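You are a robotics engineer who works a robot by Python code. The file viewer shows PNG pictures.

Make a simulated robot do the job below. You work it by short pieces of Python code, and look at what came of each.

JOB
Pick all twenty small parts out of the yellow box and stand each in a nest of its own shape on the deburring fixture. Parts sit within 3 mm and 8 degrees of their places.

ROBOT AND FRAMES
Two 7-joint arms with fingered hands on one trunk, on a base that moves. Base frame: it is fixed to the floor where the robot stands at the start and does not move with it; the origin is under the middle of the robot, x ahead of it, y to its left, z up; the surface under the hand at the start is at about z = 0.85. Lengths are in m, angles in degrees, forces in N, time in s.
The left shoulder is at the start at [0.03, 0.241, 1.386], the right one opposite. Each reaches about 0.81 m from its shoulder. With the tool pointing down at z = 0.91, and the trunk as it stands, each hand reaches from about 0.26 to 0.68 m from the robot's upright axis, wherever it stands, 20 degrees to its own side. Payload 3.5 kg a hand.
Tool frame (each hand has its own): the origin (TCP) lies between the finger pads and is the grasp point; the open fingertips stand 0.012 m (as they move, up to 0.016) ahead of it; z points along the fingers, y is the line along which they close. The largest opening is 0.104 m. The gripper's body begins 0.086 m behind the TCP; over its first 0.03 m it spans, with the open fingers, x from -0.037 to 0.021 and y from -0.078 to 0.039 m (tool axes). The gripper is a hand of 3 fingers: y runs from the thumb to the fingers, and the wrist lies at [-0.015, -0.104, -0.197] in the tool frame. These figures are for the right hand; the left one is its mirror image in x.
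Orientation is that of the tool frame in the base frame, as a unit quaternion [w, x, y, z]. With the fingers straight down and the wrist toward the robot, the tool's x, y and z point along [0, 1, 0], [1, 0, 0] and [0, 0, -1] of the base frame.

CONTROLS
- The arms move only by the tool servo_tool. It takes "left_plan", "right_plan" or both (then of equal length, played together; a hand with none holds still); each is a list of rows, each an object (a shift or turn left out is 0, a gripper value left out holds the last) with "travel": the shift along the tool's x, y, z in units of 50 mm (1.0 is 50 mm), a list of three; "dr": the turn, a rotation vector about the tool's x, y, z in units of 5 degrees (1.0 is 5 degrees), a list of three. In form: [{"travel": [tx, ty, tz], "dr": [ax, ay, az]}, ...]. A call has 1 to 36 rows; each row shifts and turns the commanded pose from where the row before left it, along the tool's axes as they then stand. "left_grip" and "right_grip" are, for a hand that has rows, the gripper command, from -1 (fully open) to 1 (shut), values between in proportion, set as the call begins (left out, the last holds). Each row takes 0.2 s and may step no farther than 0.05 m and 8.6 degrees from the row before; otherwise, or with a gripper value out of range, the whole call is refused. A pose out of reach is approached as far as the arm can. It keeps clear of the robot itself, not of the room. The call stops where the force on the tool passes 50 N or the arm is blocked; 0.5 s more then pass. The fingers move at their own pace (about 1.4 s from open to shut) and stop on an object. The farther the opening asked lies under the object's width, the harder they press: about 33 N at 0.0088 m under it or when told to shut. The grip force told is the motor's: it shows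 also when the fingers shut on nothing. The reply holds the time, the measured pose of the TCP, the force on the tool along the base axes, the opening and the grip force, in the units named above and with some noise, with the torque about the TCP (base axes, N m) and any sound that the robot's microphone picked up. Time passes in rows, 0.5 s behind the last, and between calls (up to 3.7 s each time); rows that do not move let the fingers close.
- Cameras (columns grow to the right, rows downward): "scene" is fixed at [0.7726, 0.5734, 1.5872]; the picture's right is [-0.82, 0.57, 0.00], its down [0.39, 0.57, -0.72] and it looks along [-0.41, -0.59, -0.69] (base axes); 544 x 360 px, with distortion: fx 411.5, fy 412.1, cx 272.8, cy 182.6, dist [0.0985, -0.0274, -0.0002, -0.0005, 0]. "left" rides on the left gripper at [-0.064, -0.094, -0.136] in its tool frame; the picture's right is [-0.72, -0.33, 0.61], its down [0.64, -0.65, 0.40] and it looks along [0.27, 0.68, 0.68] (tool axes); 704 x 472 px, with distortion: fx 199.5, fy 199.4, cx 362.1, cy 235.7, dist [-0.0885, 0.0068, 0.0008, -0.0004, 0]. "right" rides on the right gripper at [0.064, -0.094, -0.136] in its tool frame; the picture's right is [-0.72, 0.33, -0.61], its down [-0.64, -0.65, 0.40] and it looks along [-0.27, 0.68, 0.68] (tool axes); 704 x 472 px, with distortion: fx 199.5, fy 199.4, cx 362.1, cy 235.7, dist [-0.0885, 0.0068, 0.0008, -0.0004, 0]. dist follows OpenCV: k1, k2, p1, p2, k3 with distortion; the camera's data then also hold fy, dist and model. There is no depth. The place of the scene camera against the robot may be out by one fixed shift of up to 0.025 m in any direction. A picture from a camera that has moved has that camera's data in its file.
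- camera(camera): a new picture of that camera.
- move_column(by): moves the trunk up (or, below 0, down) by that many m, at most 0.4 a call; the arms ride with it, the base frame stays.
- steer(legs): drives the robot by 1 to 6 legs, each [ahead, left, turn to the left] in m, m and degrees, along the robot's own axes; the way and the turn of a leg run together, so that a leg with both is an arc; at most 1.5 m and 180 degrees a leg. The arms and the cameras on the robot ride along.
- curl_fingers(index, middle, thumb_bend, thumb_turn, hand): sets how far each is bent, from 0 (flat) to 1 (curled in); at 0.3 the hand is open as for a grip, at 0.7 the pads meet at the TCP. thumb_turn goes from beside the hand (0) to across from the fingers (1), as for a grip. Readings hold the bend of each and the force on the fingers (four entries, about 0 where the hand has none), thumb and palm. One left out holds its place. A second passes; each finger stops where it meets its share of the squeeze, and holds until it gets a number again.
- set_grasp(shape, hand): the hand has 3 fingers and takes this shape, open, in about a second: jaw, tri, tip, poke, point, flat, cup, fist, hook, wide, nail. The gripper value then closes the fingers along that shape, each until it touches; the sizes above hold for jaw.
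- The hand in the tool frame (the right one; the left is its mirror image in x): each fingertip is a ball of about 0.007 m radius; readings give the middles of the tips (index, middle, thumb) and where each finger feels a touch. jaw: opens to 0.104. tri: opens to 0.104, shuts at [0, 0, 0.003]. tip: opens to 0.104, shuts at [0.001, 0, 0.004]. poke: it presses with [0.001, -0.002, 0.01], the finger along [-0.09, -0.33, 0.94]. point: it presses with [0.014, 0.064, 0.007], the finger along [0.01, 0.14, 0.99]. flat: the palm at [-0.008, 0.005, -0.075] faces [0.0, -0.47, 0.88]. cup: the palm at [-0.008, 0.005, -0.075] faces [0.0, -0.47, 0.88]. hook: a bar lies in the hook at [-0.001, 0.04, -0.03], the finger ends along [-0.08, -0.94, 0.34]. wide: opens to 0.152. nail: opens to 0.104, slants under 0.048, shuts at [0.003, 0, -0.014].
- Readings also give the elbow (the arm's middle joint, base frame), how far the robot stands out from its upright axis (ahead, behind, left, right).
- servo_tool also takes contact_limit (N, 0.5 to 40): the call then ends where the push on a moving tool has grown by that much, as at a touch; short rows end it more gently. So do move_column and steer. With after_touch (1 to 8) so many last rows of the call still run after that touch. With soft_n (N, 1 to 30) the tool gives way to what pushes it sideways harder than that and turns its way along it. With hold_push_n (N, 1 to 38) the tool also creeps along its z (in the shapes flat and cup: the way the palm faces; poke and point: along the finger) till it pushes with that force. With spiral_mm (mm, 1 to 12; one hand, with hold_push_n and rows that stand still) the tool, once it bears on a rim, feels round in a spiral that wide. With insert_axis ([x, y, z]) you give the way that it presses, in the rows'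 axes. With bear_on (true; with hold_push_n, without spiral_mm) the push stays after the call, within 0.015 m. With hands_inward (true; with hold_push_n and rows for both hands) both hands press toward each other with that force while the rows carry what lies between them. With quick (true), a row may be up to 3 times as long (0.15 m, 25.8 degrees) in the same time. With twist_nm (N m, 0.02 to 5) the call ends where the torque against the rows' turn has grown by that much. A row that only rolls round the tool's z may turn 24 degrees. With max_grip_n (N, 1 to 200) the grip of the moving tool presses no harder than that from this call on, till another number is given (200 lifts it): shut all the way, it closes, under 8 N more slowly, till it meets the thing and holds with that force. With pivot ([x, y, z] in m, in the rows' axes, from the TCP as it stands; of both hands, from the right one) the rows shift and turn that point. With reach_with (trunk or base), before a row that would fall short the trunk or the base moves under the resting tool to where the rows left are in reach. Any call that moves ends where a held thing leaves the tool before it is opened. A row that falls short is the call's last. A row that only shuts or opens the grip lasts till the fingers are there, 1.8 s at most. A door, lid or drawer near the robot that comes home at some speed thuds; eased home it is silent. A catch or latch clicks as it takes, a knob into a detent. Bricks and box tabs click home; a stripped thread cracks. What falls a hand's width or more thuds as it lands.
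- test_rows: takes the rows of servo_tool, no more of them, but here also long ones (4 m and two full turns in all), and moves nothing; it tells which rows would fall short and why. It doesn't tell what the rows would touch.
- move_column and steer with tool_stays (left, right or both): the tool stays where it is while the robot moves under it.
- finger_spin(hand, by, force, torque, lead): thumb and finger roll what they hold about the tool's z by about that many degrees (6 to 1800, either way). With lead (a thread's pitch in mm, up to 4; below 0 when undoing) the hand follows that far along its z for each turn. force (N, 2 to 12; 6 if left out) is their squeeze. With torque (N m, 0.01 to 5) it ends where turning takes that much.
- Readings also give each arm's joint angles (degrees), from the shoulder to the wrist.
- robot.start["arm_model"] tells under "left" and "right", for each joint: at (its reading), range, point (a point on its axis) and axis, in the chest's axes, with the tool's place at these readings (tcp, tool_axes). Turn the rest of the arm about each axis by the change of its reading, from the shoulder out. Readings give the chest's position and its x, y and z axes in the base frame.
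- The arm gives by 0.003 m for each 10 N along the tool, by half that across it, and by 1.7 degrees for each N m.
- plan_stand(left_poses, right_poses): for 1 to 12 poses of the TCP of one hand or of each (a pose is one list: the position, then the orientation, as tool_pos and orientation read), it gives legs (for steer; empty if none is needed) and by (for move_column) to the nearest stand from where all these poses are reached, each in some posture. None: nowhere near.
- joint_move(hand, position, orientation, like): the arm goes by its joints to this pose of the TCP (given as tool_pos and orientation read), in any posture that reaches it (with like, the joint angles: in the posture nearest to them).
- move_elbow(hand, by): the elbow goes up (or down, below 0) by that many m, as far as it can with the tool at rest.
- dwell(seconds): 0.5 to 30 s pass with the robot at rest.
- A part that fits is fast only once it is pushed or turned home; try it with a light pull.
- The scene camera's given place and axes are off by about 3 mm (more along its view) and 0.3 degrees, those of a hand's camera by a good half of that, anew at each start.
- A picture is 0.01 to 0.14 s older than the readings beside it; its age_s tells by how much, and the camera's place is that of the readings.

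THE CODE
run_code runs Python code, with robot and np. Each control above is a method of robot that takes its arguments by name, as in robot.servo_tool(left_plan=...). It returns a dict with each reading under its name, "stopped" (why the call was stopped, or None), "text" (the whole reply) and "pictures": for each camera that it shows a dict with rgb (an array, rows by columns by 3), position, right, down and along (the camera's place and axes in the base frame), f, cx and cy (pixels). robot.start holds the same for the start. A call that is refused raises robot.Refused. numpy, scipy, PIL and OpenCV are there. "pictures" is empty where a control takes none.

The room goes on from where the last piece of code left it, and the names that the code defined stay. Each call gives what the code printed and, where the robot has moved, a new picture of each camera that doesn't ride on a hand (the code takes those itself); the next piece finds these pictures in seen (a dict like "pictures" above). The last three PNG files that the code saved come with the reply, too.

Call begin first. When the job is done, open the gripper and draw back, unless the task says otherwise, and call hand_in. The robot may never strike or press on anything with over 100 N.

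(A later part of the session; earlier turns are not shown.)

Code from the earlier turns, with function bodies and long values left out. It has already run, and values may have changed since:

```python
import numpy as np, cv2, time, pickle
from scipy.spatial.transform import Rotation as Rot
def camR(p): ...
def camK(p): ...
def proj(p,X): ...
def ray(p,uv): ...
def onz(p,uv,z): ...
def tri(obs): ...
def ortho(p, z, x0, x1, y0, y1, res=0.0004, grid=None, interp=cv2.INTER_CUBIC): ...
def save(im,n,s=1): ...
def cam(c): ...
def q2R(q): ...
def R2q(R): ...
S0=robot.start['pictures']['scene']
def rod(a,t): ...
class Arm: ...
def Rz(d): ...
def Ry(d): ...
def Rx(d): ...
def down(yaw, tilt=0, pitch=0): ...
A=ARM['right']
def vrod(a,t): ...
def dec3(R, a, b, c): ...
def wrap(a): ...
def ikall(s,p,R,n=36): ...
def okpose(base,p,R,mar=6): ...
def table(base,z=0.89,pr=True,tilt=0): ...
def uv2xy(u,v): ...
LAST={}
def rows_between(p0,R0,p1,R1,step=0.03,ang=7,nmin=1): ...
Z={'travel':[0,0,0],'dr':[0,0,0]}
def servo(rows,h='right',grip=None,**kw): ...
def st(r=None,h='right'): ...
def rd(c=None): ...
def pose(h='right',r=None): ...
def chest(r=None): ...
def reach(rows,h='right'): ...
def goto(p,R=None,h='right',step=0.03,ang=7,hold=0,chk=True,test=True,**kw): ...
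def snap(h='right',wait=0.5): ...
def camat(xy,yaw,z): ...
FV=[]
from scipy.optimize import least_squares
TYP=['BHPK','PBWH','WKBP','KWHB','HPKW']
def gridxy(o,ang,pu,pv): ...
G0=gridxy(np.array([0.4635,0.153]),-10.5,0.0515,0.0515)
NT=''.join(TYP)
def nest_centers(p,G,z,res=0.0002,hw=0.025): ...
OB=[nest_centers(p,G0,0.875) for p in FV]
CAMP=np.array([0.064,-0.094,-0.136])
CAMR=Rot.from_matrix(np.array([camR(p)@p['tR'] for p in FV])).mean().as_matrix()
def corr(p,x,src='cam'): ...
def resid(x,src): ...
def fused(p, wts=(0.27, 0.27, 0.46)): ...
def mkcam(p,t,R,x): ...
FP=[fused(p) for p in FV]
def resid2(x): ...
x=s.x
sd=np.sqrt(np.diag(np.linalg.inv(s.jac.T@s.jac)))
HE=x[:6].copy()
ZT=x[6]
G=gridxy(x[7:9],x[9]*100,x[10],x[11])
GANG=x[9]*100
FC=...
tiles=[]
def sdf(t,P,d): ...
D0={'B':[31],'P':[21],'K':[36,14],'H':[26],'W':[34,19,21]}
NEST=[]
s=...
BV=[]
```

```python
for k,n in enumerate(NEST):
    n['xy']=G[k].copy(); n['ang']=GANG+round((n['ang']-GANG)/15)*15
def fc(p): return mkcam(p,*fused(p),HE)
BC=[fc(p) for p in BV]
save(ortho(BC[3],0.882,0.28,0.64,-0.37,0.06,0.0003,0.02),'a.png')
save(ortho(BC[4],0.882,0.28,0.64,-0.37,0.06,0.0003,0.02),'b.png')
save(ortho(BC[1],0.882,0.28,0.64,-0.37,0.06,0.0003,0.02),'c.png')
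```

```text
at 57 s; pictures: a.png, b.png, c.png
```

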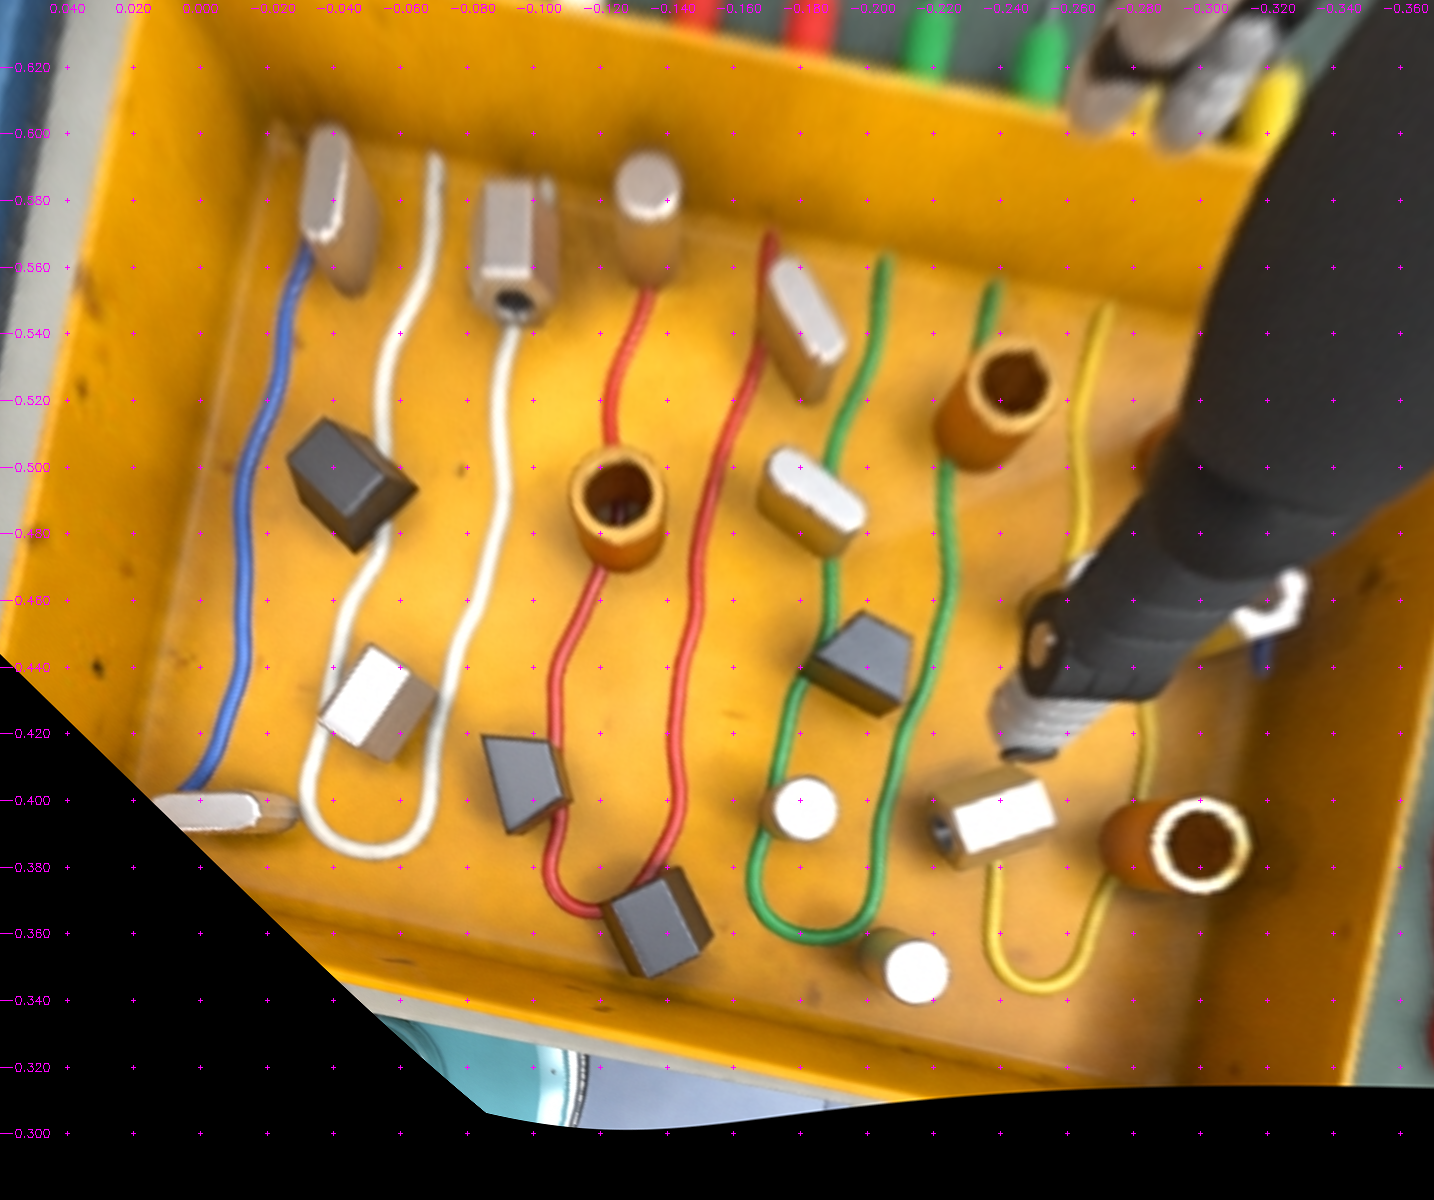

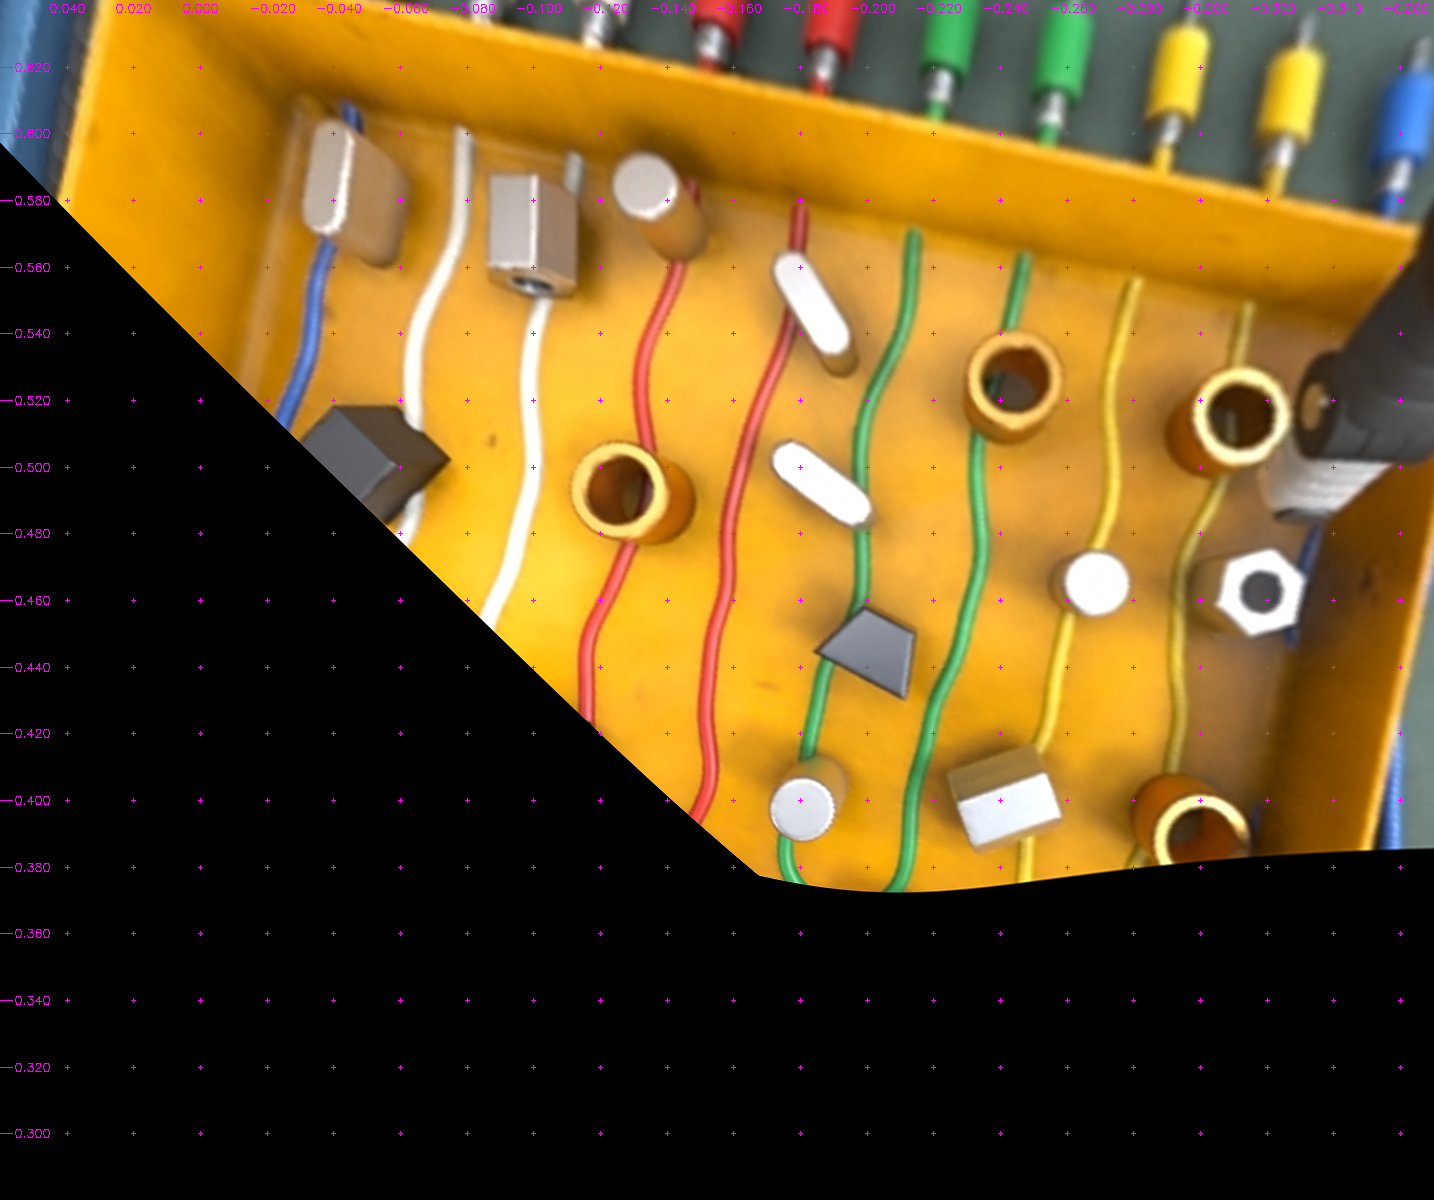

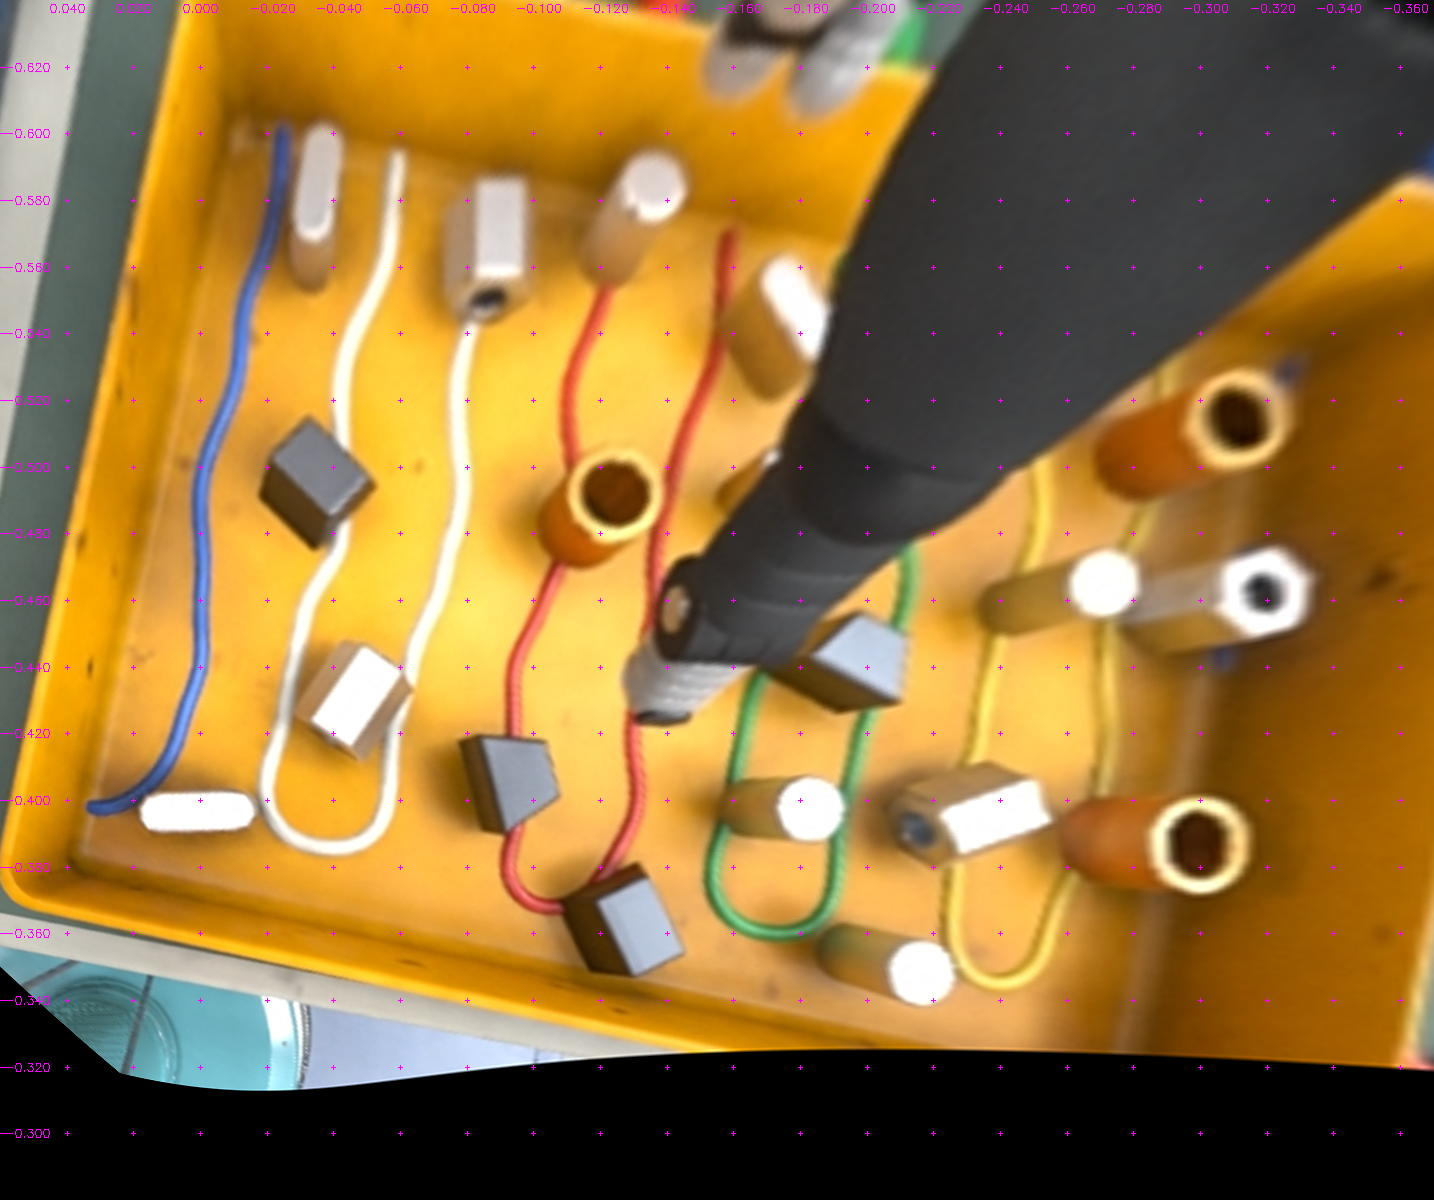

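```python
h5=r'''
from scipy.ndimage import map_coordinates, gaussian_filter
from scipy.optimize import least_squares
def poly(t,d):
    if t in 'BP':
        a=np.radians(np.arange(0,360,15)); return np.c_[np.cos(a),np.sin(a)]*d[0]/2, np.zeros(24,bool)
    if t=='H':
        a=np.radians(np.arange(30,390,60)); return np.c_[np.cos(a),np.sin(a)]*d[0]/2/np.cos(np.pi/6), np.ones(6,bool)
    if t=='K':
        a=np.radians(np.linspace(-90,90,7)); c=np.c_[np.cos(a),np.sin(a)]*d[1]/2+[(d[0]-d[1])/2,0]; return np.r_[c,-c],np.zeros(14,bool)
    if t=='W':
        L,S,H=d[:3]; return np.array([[H/2,-S/2],[H/2,S/2],[-H/2,L/2],[-H/2,-L/2]]),np.ones(4,bool)
def verts(t,d):
    P,sh=poly(t,d[:-1]); h=d[-1]
    return np.r_[np.c_[P,np.full(len(P),h/2)],np.c_[P,np.full(len(P),-h/2)]]/1000,sh
def vis_edges(t,d,c,R,cp,sp=0.002,zmin=None):
    V,sh=verts(t,d); n=len(sh); e=(np.asarray(cp)-c)@R
    fv=[]
    for i in range(n):
        a=V[i];b=V[(i+1)%n]; nn=np.array([b[1]-a[1],a[0]-b[0],0]); fv.append(nn@(e-a)>0)
    top=e[2]>V[0,2]; bot=e[2]<V[n,2]; E=[]
    for i in range(n):
        j=(i+1)%n
        if top or fv[i]: E.append((i,j,0.6 if (top and fv[i]) else 1))
        if bot or fv[i]: E.append((n+i,n+j,0.6 if (bot and fv[i]) else 1))
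        if fv[i]!=fv[i-1]: E.append((i,n+i,1))
        elif fv[i] and sh[i]: E.append((i,n+i,0.5))
    S=[]
    for a,b,w in E:
        L=np.linalg.norm(V[a]-V[b]); m=max(1,int(L/sp))
        for k in range(m): S.append((a,b,(k+.5)/m,w))
    return np.array(S),E
def spts(t,d,c,R,S):
    V,_=verts(t,d); W=V@R.T+c; a=W[S[:,0].astype(int)]; b=W[S[:,1].astype(int)]
    return a+(b-a)*S[:,2:3],b-a
def prep(p):
    if 'g' not in p:
        im=np.sqrt(p['rgb'].astype(float)/255)*255
        p['g']=[np.stack([gaussian_filter(im[...,k],0.7,order=o) for k in range(3)],0) for o in ((0,1),(1,0))]
    return p['g']
def search(p,uv,nr,rng,thr=5):
    gx,gy=prep(p); s=np.arange(-rng,rng+.01,0.25)
    P=uv[:,None,:]+s[None,:,None]*nr[:,None,:]; co=[P[...,1],P[...,0]]
    g=np.sqrt(sum((map_coordinates(gx[k],co,order=1)*nr[:,:1]+map_coordinates(gy[k],co,order=1)*nr[:,1:])**2 for k in range(3)))
    pk=np.zeros_like(g,bool); pk[:,1:-1]=(g[:,1:-1]>=g[:,:-2])&(g[:,1:-1]>g[:,2:])
    sc=np.where(pk,np.sqrt(g)*np.exp(-0.5*(s/(rng*0.7))**2),0); i=sc.argmax(1); ar=np.arange(len(uv))
    i2=np.clip(i,1,len(s)-2); a,b,c=g[ar,i2-1],g[ar,i2],g[ar,i2+1]
    off=s[i2]+0.25*np.clip(0.5*(a-c)/np.minimum(a-2*b+c,-1e-9),-1,1)
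    ok=(sc.max(1)>0)&(b>thr)&(uv[:,0]>5)&(uv[:,0]<p['rgb'].shape[1]-5)&(uv[:,1]>5)&(uv[:,1]<p['rgb'].shape[0]-5)
    if 'mask' in p:
        u=np.clip(np.round(uv).astype(int),0,[p['rgb'].shape[1]-1,p['rgb'].shape[0]-1]); ok&=~p['mask'][u[:,1],u[:,0]]
    return off,ok,b
def fitmodel(t,f,x0,views,sig,rngs=(4,3,2,1.5,1.5),keep=None):
    # f(x)->(d,c,R); x in mm/deg; sig prior
    x=np.array(x0,float); x0=x.copy(); sig=np.array(sig,float)
    for rng in rngs:
        d,c,R=f(x); O=[]
        for p in views:
            S,_=vis_edges(t,d,c,R,p['position'],0.0015); X,T=spts(t,d,c,R,S); uv=proj(p,X)
            tg=proj(p,X+T*0.01)-uv; tg/=np.linalg.norm(tg,axis=1,keepdims=True)+1e-12; nr=np.c_[-tg[:,1],tg[:,0]]
            off,ok,g=search(p,uv,nr,rng)
            if keep is not None: ok&=keep(X,p)
            if ok.sum()>5: O.append((p,S[ok],(uv+nr*off[:,None])[ok],nr[ok],S[ok,3]*np.minimum(1,g[ok]/15)))
        def res(x):
            d,c,R=f(x); r=[((proj(p,spts(t,d,c,R,S)[0])-u)*nr).sum(1)*w for p,S,u,nr,w in O]
            r=np.concatenate(r); k=max(0.4,rng/4); r=np.sign(r)*k*np.sqrt(np.log1p((r/k)**2))
            return np.r_[r,(x-x0)/sig*0.7]
        s=least_squares(res,x,max_nfev=8,diff_step=None); x=s.x
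    n=len(s.fun)-len(x)
    return x,np.sqrt(np.mean(s.fun[:n]**2)),n,np.sqrt(np.diag(np.linalg.inv(s.jac.T@s.jac)))*0.7
def drawm(p,t,d,c,R,hw=35,s=5,extra=None):
    u=proj(p,c); u0=np.round(u).astype(int)-hw
    M=np.array([[s,0,-s*u0[0]+ (s-1)/2],[0,s,-s*u0[1]+(s-1)/2]],float)
    im=cv2.warpAffine(p['rgb'],M,(2*hw*s,2*hw*s),flags=cv2.INTER_CUBIC)
    if t:
        S,E=vis_edges(t,d,c,R,p['position'],0.0015); X,_=spts(t,d,c,R,S)
        for q in proj(p,X)@M[:,:2].T+M[:,2]: cv2.circle(im,(int(round(q[0])),int(round(q[1]))),1,(0,255,0) if t!='W' else (255,60,60),-1)
    if extra is not None:
        for q in proj(p,extra)@M[:,:2].T+M[:,2]: cv2.circle(im,(int(round(q[0])),int(round(q[1]))),1,(255,0,255),-1)
    return im
def sheet(T,n):
    T=list(T)+[np.zeros_like(T[0])]*((-len(T))%n); return np.vstack([np.hstack(T[i:i+n]) for i in range(0,len(T),n)])
'''
open('h5.py','w').write(h5); exec(h5)
# static hand mask for the open hand
stack=np.array([p['rgb'] for p in FV+BV]).astype(float)
hm=np.zeros((472,704),np.uint8)
cv2.fillPoly(hm,[np.array([[355,230],[372,210],[425,183],[560,225],[610,210],[704,220],[704,472],[545,472],[505,380],[440,305],[385,340],[330,362],[305,358],[308,330],[360,285],[385,245],[365,248]])],1)
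HM=hm>0
for p in BC: p['mask']=HM
DIM={'B':[28.5,27],'P':[19,27],'K':[34,12,27],'H':[23.5,29],'W':[30,16.5,19,25]}
PARTS={ # name: type, x, y, heading, lying
'B1':('B',.492,-.1255,0,0),'B2':('B',.526,-.2435,0,0),'B3':('B',.515,-.312,0,0),'B4':('B',.387,-.300,0,0),
'P1':('P',.584,-.134,0,0),'P2':('P',.3975,-.181,0,0),'P3':('P',.3485,-.215,0,0),'P4':('P',.465,-.269,0,0),
'K1':('K',.585,-.037,-7,0),'K2':('K',.3965,.001,90,0),'K3':('K',.548,-.183,30,0),'K4':('K',.494,-.185,53,0),
'H1':('H',.4625,-.318,15,0),'W1':('W',.4065,-.096,-73,0),'W2':('W',.444,-.202,-28,0),
'H2':('H',.569,-.093,0,1),'H3':('H',.430,-.049,-37,1),'H4':('H',.3945,-.239,-72,1),
'W3':('W',.498,-.038,45,1),'W4':('W',.3635,-.133,25,1)}
ZF=0.855
def partR(a,ly): return Rz(a)@(Ry(-90)@Rz(0) if ly else np.eye(3))   # lying: model +x points up, axis (-z) along heading
FIT={}; T=[]; t0=time.time()
for nm,(t,x_,y_,a,ly) in PARTS.items():
    d0=DIM[t]
    def f(x):
        d=x[4:]; hz=(d[-1] if not ly else (d[0] if t=='H' else d[2]))/2
        return d,np.array([x[0],x[1],x[2]+hz])/1000,partR(x[3],ly)
    vs=sorted(BC,key=lambda p:np.linalg.norm(p['position'][:2]-[x_,y_]))[:7]
    x,e,n,sd=fitmodel(t,f,[x_*1000,y_*1000,ZF*1000,a,*d0],vs,[3,3,2,8]+[2]*len(d0))
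    FIT[nm]=f(x); print(nm,np.round(x,1),round(e,2),n)
    T+= [drawm(p,t,*f(x),hw=33,s=3) for p in vs[1:4]]
print(time.time()-t0)
save(sheet(T[:30],6),'a.png'); save(sheet(T[30:],6),'b.png')
```

```text
B1 [ 493.  -125.5  852.6    4.6   28.5   28. ] 0.36 654
B2 [ 526.4 -244.9  853.8   -1.    28.7   26.3] 0.36 620
B3 [ 515.  -312.9  854.3   -2.4   29.    27.3] 0.31 502
B4 [ 386.8 -300.9  853.1   10.8   29.    28.3] 0.33 570
P1 [ 5.824e+02 -1.346e+02  8.546e+02 -8.000e-01  1.970e+01  3.020e+01] 0.31 378
P2 [ 397.5 -181.4  854.4   -1.8   19.7   30.2] 0.34 261
P3 [ 3.493e+02 -2.138e+02  8.539e+02 -3.000e-01  1.890e+01  3.120e+01] 0.33 203
P4 [ 464.7 -268.6  854.     7.5   19.4   31. ] 0.33 328
K1 [588.3 -36.1 853.9  -9.3  35.2  12.6  25.2] 0.3 584
K2 [396.6   1.4 852.6  90.3  34.4  11.5  24.7] 0.33 213
K3 [ 550.  -183.2  853.    31.2   34.4   11.6   25.9] 0.35 748
K4 [ 494.8 -186.3  852.3   53.    34.5   11.5   26.3] 0.35 655
H1 [ 462.  -318.1  852.7   15.    23.5   30.6] 0.31 529
W1 [407.4 -97.  854.4 -76.1  31.7  18.   19.6  27. ] 0.32 546
W2 [ 445.  -202.4  853.8  -29.    31.5   16.3   19.6   26.7] 0.34 787
H2 [ 5.706e+02 -9.140e+01  8.522e+02 -8.000e-01  2.550e+01  2.740e+01] 0.3 556
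H3 [432.  -47.5 851.8 -34.2  24.9  28.2] 0.32 579
H4 [ 394.3 -239.4  853.8  -70.6   24.8   30.6] 0.31 531
W3 [500.7 -39.4 854.6  47.1  29.7  18.5  20.3  25.7] 0.35 407
W4 [ 361.9 -135.7  853.3   25.5   31.3   18.3   19.4   25. ] 0.28 327
20.316670179367065
at 57 s; pictures: a.png, b.png
```

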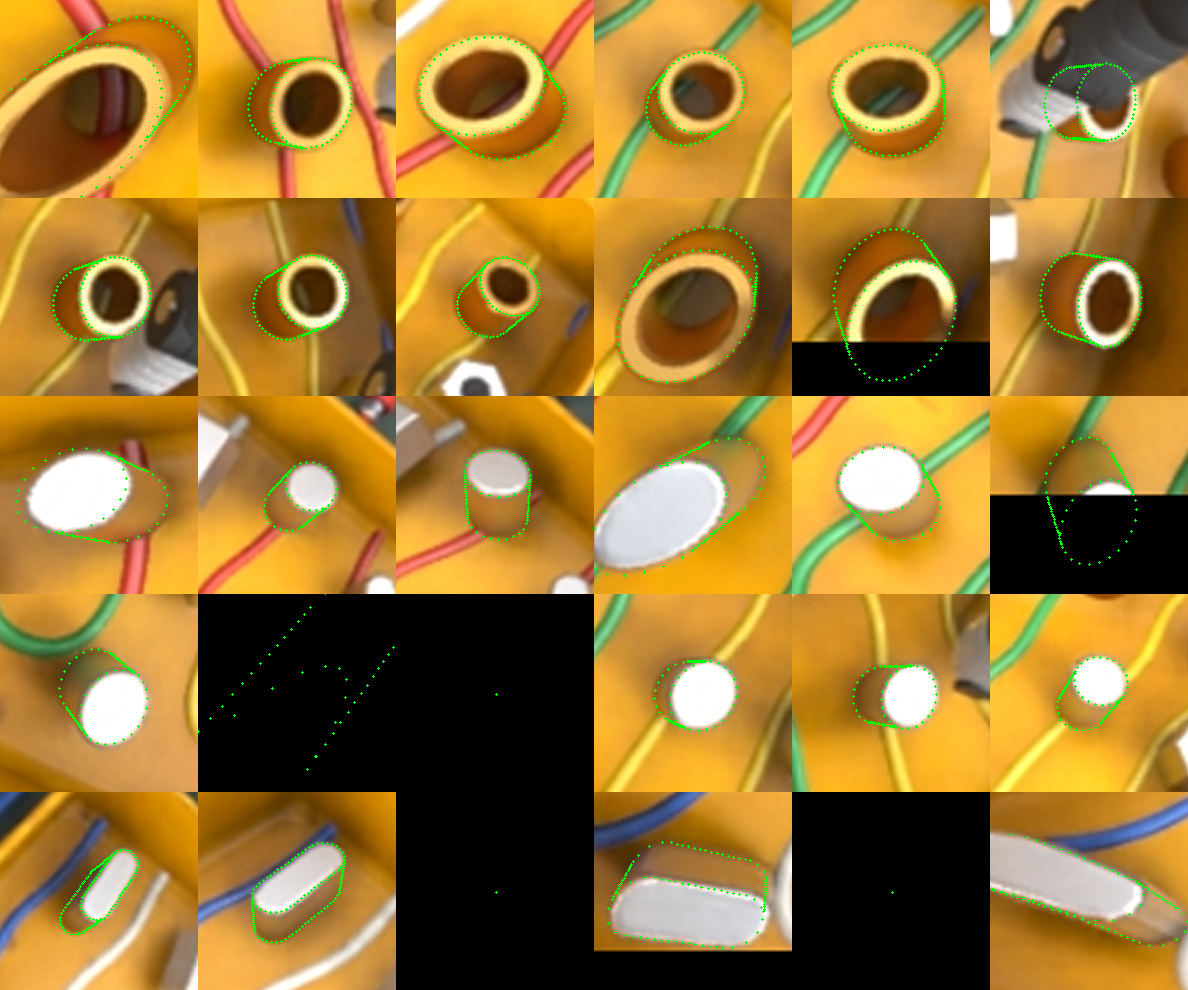

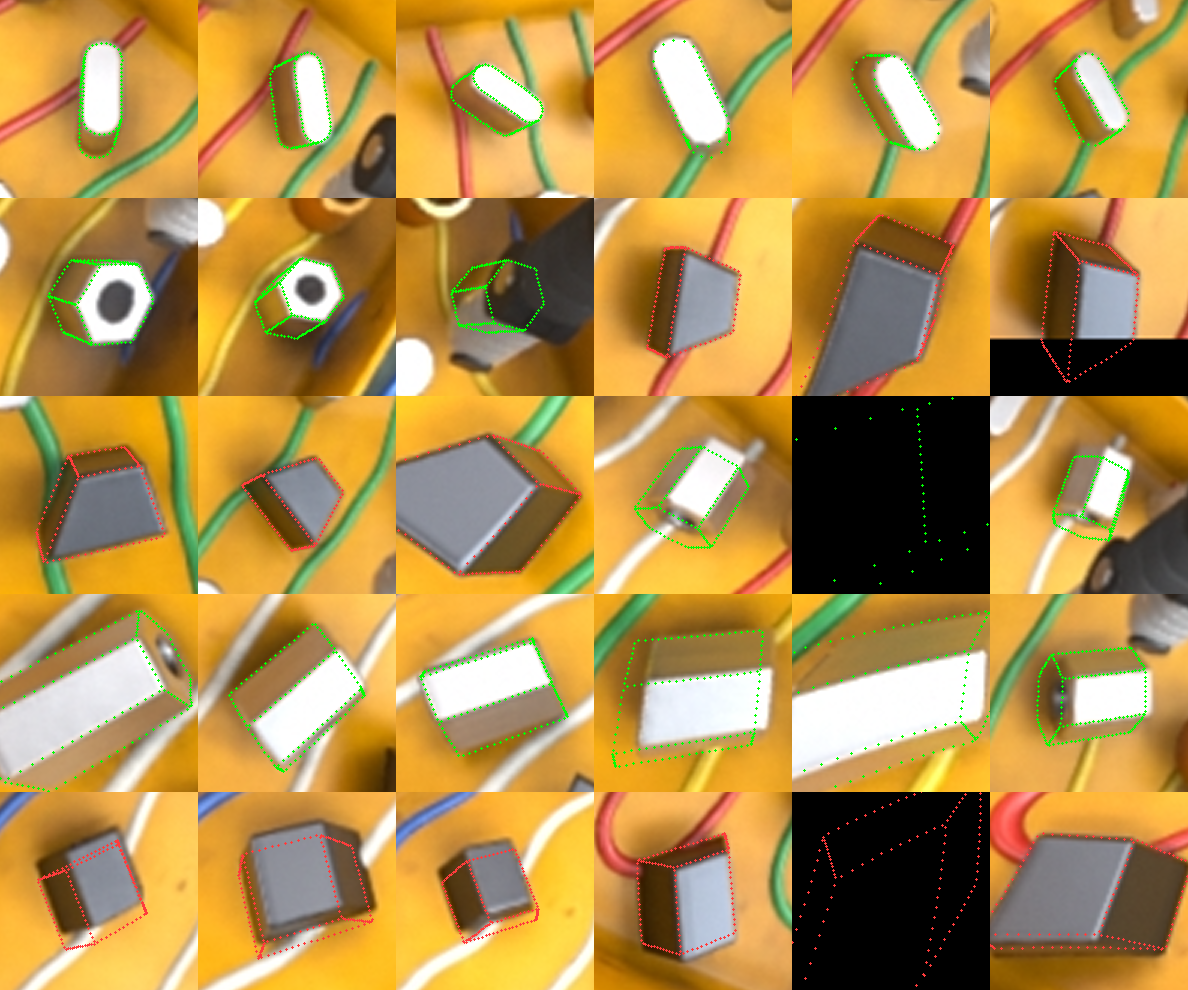

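```python
DIM={'B':[29,28],'P':[19.2,31],'K':[34.5,11.8,26],'H':[23.8,30],'W':[31.5,17,19.5,26.5]}
goto([0.56,-0.02,1.0],down(-20)); goto([0.6,0.3,1.08],down(30))
T=[];T2=[]
for sh in ['jaw','tri','tip','nail']:
    r=robot.set_grasp(shape=sh,hand='right')
    for g in [0.0,0.25,0.5,0.75]:
        r=servo([Z]*5,grip=g); print(sh,g,r['right_width'],r['right_fingertips'],r['right_bend'])
        if g in (0.25,0.5):
            T.append(cam('right')['rgb'][170:400,280:560]); T2.append(drawm(r['pictures']['scene'] if 'scene' in r['pictures'] else cam('scene'),None,None,pose()[0]+[0,0,0.06],None,hw=70,s=3))
r=robot.set_grasp(shape='jaw',hand='right'); LAST['r']=r
save(sheet(T,4),'a.png',1.5); save(sheet(T2,4),'b.png')
```

```text
jaw 0.0 0.0514 [[0.0058, 0.0332, 0.0038], [-0.011, 0.0336, 0.0045], [-0.0005, -0.0333, 0.0028]] [0.5, 0.5, 0.5, 1.0]
jaw 0.25 0.0366 [[0.006, 0.0258, 0.0041], [-0.0111, 0.026, 0.0038], [0.0002, -0.0269, 0.0029]] [0.55, 0.55, 0.56, 1.0]
jaw 0.5 0.0253 [[0.0066, 0.02, 0.0038], [-0.0108, 0.0218, 0.0038], [-0.0002, -0.0196, 0.0017]] [0.6, 0.6, 0.6, 1.0]
jaw 0.75 0.0124 [[0.0058, 0.0133, 0.0044], [-0.0111, 0.0132, 0.0037], [-0.0006, -0.0154, 0.0032]] [0.65, 0.65, 0.66, 1.0]
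tri 0.0 0.0508 [[0.0091, 0.0325, 0.0043], [-0.0082, 0.0326, 0.0048], [-0.0007, -0.0339, 0.0036]] [0.5, 0.5, 0.51, 1.0]
tri 0.25 0.0384 [[0.0088, 0.027, 0.0043], [-0.0086, 0.0265, 0.0043], [-0.0004, -0.0269, 0.003]] [0.55, 0.55, 0.56, 1.0]
tri 0.5 0.0276 [[0.0085, 0.0207, 0.0037], [-0.0074, 0.0191, 0.0031], [0.0, -0.0206, 0.0032]] [0.6, 0.61, 0.59, 1.0]
tri 0.75 0.0117 [[0.0094, 0.0135, 0.0039], [-0.009, 0.0125, 0.0042], [0.0005, -0.0138, 0.0025]] [0.65, 0.66, 0.66, 1.0]
tip 0.0 0.0514 [[0.0001, 0.0334, 0.003], [-0.0086, -0.0039, -0.0468], [0.0, -0.0346, 0.0031]] [0.5, 0.93, 0.5, 1.0]
tip 0.25 0.0388 [[0.0006, 0.0261, 0.004], [-0.0086, -0.0039, -0.0468], [-0.0001, -0.0265, 0.0026]] [0.55, 0.93, 0.55, 1.0]
tip 0.5 0.026 [[-0.0002, 0.0196, 0.0039], [-0.0086, -0.0039, -0.0468], [0.0, -0.0206, 0.0026]] [0.6, 0.93, 0.6, 1.0]
tip 0.75 0.013 [[0.0, 0.0133, 0.004], [-0.0086, -0.0039, -0.0468], [0.0009, -0.0142, 0.0027]] [0.65, 0.93, 0.66, 1.0]
nail 0.0 0.0517 [[0.0007, 0.0326, -0.011], [-0.0086, -0.0039, -0.0468], [0.0007, -0.0328, -0.0127]] [0.57, 0.93, 0.38, 1.0]
nail 0.25 0.0393 [[0.0008, 0.0275, -0.0145], [-0.0086, -0.0039, -0.0468], [0.0017, -0.0269, -0.0147]] [0.65, 0.93, 0.44, 1.0]
nail 0.5 0.0256 [[0.002, 0.0203, -0.0147], [-0.0086, -0.0039, -0.0468], [0.0019, -0.0208, -0.0147]] [0.71, 0.93, 0.5, 1.0]
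nail 0.75 0.0135 [[0.0034, 0.0138, -0.014], [-0.0086, -0.0039, -0.0468], [0.0035, -0.0148, -0.0153]] [0.73, 0.93, 0.5, 1.0]
at 95 s; pictures: scene, a.png, b.png
```

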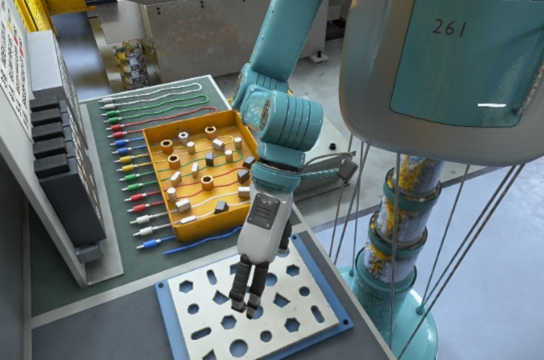

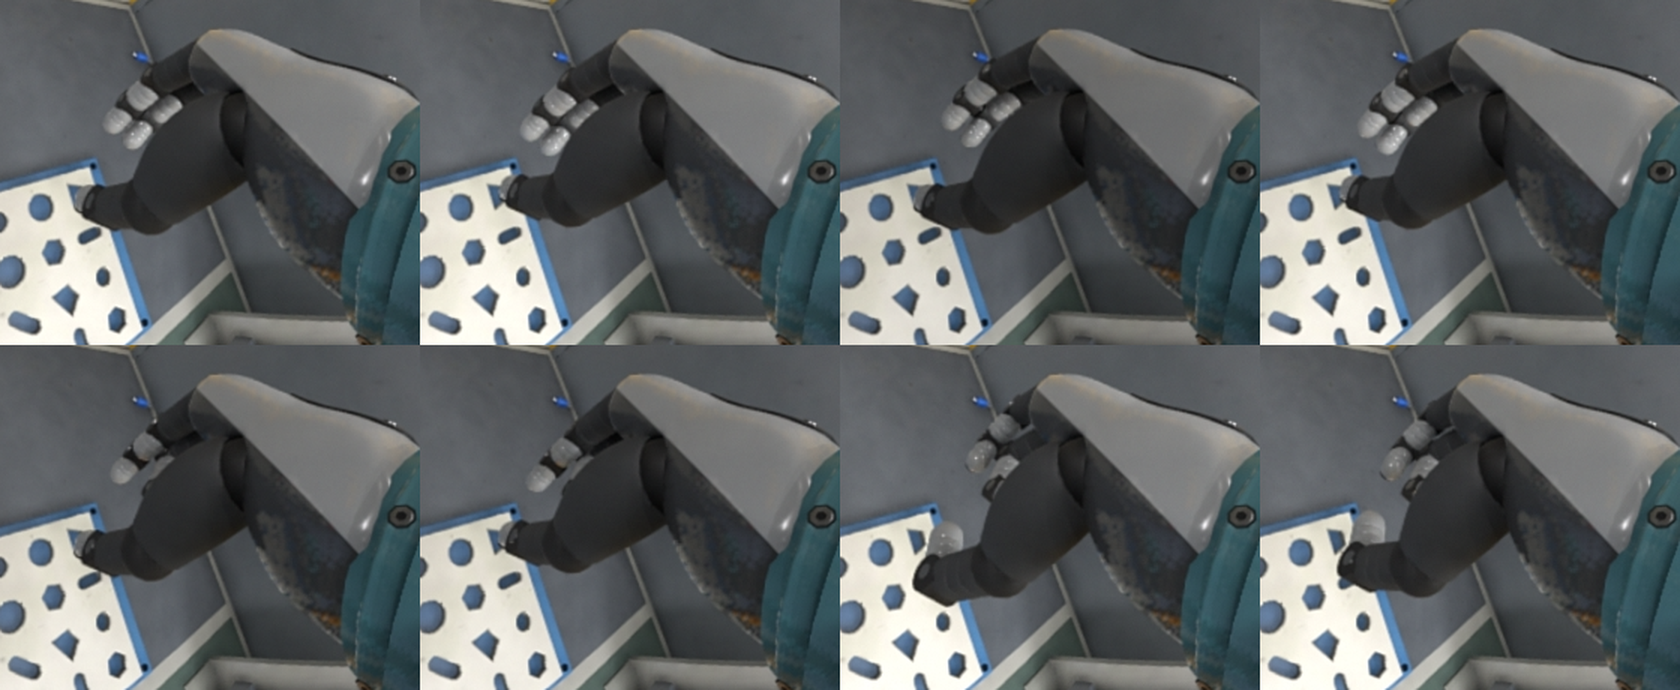

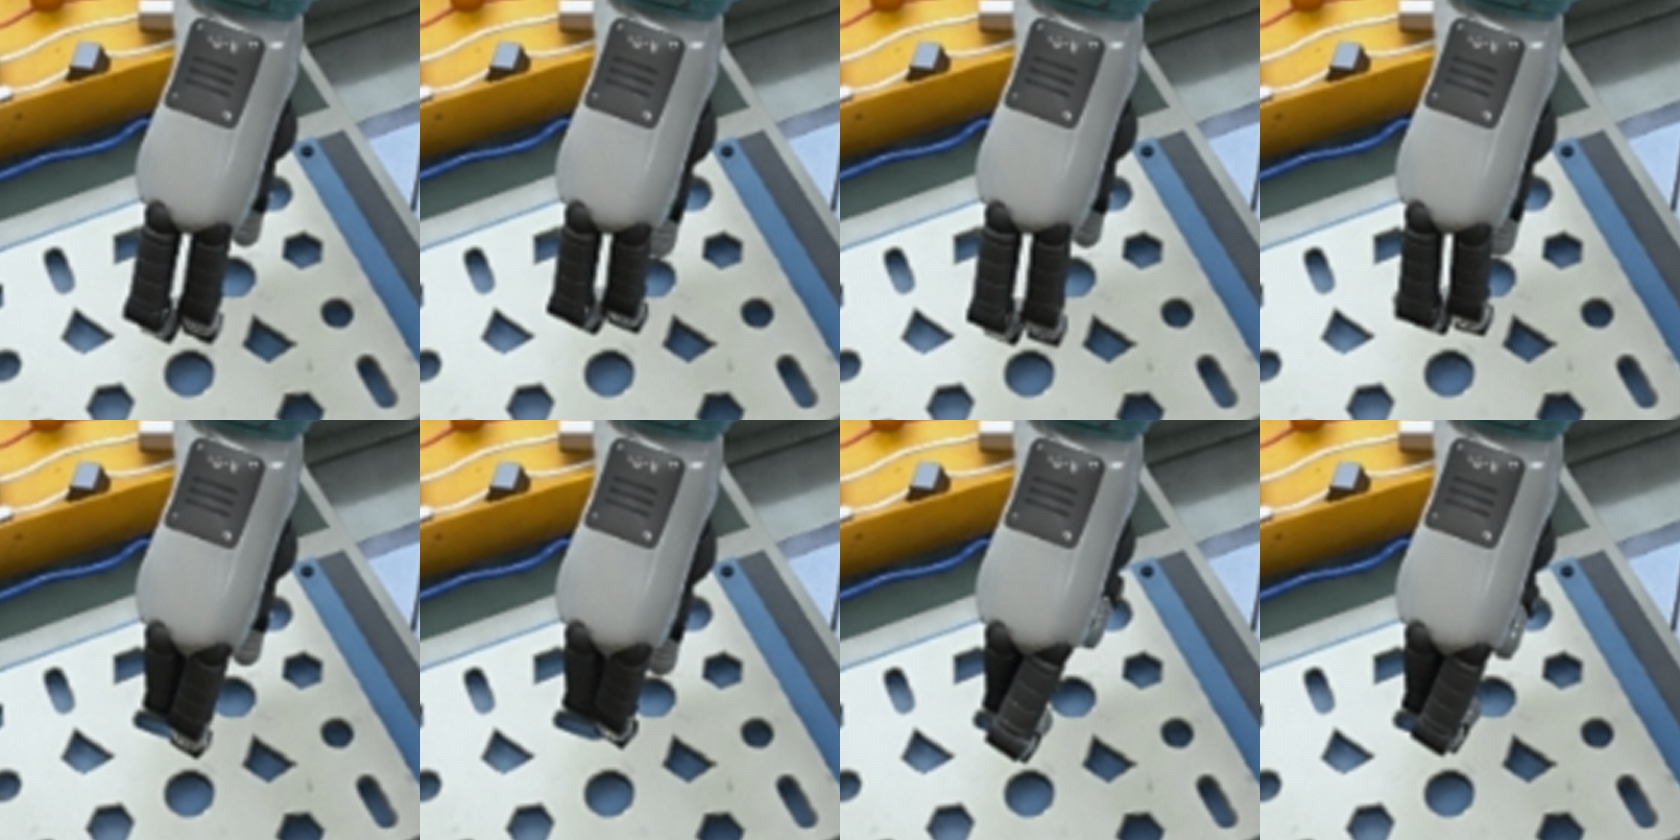

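```python
r=robot.set_grasp(shape='tri',hand='right'); LAST['r']=r
goto([0.66,0.33,1.12],down(-20)); r=goto([0.66,0.35,1.16],down(-27,50)); print(st())
def planeview(p,o,ex,ey,a0,a1,b0,b1,res,grid=0.01):
    a=np.arange(a0,a1,res); b=np.arange(b0,b1,res); B,Aa=np.meshgrid(b,a,indexing='ij')
    uv=proj(p,o+Aa[...,None]*ex+B[...,None]*ey).astype(np.float32); im=cv2.remap(p['rgb'],uv[...,0],uv[...,1],cv2.INTER_CUBIC)
    if grid:
      for u in np.arange(np.ceil(a0/grid),a1/grid)*grid:
        for v in np.arange(np.ceil(b0/grid),b1/grid)*grid:
            cv2.drawMarker(im,(int(round((u-a0)/res)),int(round((v-b0)/res))),(255,0,0) if abs(u)<1e-6 or abs(v)<1e-6 else (255,0,255),cv2.MARKER_CROSS,5,1)
    return im
T=[]
for sh,g in [('tri',0.2),('tri',0.6),('tip',0.3)]:
    if LAST['r']['right_shape']!=sh: robot.set_grasp(shape=sh,hand='right')
    r=servo([Z]*7,grip=g); t,R=pose(); print(r['right_fingertips'])
    T.append(planeview(cam('scene'),t,R[:,1],R[:,2],-0.11,0.08,-0.15,0.04,0.00035))
save(sheet(T,3),'a.png')
print((S0['position']-t)@R)
```

```text
pos [0.6578 0.3508 1.1608] F [-0.8, -0.1, -0.1] w 0.0975 gf 0.1 q [ 10.  12. -17. 118. -22. -77. 102.] el [0.38 0.03 1.15] stop None
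[[0.0086, 0.0271, 0.0033], [-0.0089, 0.0276, 0.0031], [0.0013, -0.0285, 0.0018]]
[[0.0084, 0.018, 0.0038], [-0.0089, 0.0184, 0.0037], [0.0, -0.0179, 0.0023]]
[[-0.0003, 0.0247, 0.0041], [-0.009, -0.0037, -0.0472], [-0.0003, -0.0255, 0.0021]]
[ 0.48755486  0.00077471 -0.08420061]
at 111 s; pictures: scene, a.png
```

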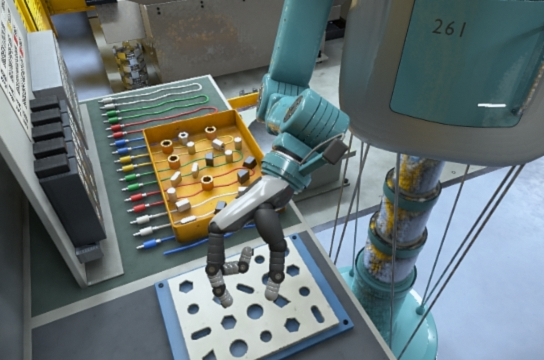

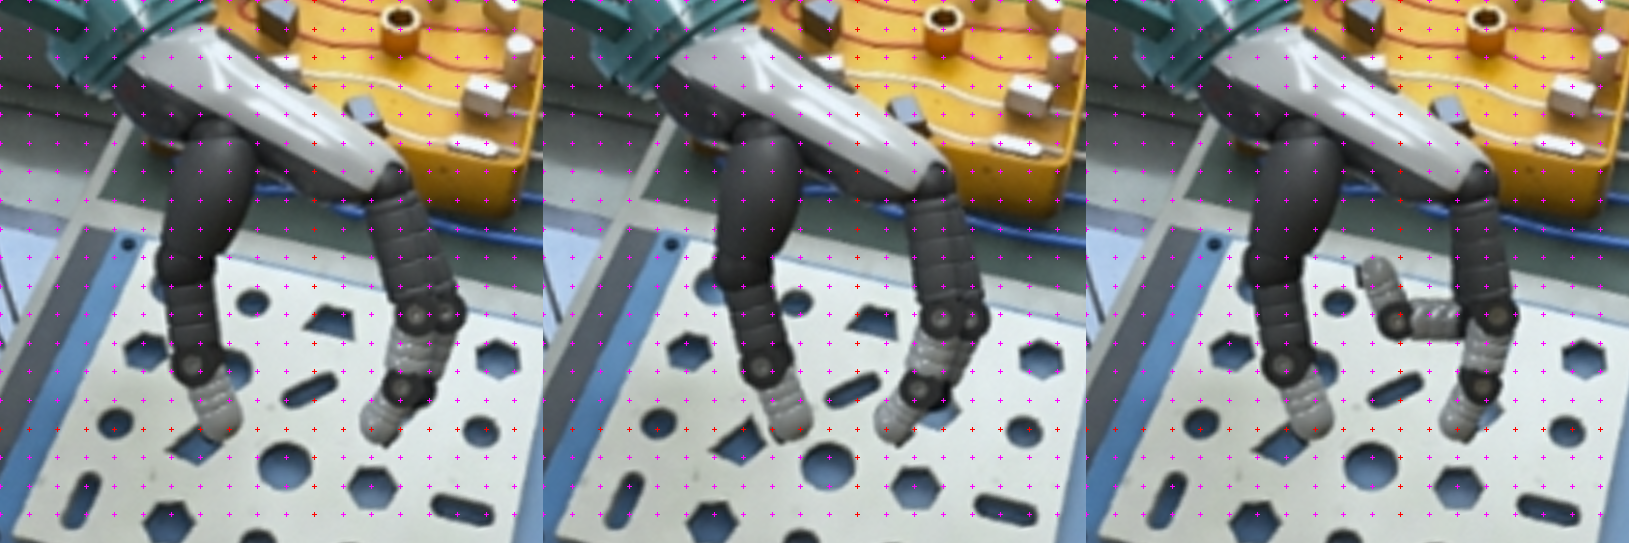

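```python
r=robot.set_grasp(shape='tri',hand='right'); LAST['r']=r
goto([0.64,0.3,1.10],down(-20)); r=goto([0.60,0.15,1.02],down(0)); print(st())
def orthoT(p,z,u0,u1,v0,v1,res,grid=0.02,ang=-10.8):
    R=Rz(ang); return planeview(p,np.array([0,0,z]),-R[:,1],-R[:,0],-v1,-v0,-u1,-u0,res,grid)
ims=[orthoT(BC[i],0.906,0.34,0.66,-0.28,0.14,0.0005) for i in (0,1,4,5)]
save(sheet(ims,2),'a.png')
# nest floor depth
ims=[np.hstack([ortho(FC[i],z,G[k][0]-.025,G[k][0]+.025-1e-9,G[k][1]-.025,G[k][1]+.025-1e-9,0.0002,0.01) for i in (1,3,5,6,7)]) for k,z in ((5,ZT),(5,0.862),(10,0.862))]
save(np.vstack(ims),'b.png')
print(tri([(FC[0],proj(FV[0],np.array([0.76-571*.0006,0.37-394*.0006,0.875]))),(FC[4],proj(FV[4],np.array([0.76-572*.0006,0.37-(930-534)*.0006,0.875]))),(FC[5],proj(FV[5],np.array([0.76-570*.0006,0.37-(1453-1068)*.0006,0.875])))]))
```

```text
pos [0.5998 0.1495 1.0212] F [0.2, -0.4, 0.3] w 0.1030 gf 0.1 q [-10.  36. -13. 125.  -2. -87.  68.] el [ 0.38 -0.12  1.19] stop None
(array([0.41440899, 0.13288062, 0.86242661]), [array([-1. ,  0.2]), array([ 0.5, -0.4]), array([ 0.1, -0.3])])
at 115 s; pictures: scene, a.png, b.png
```

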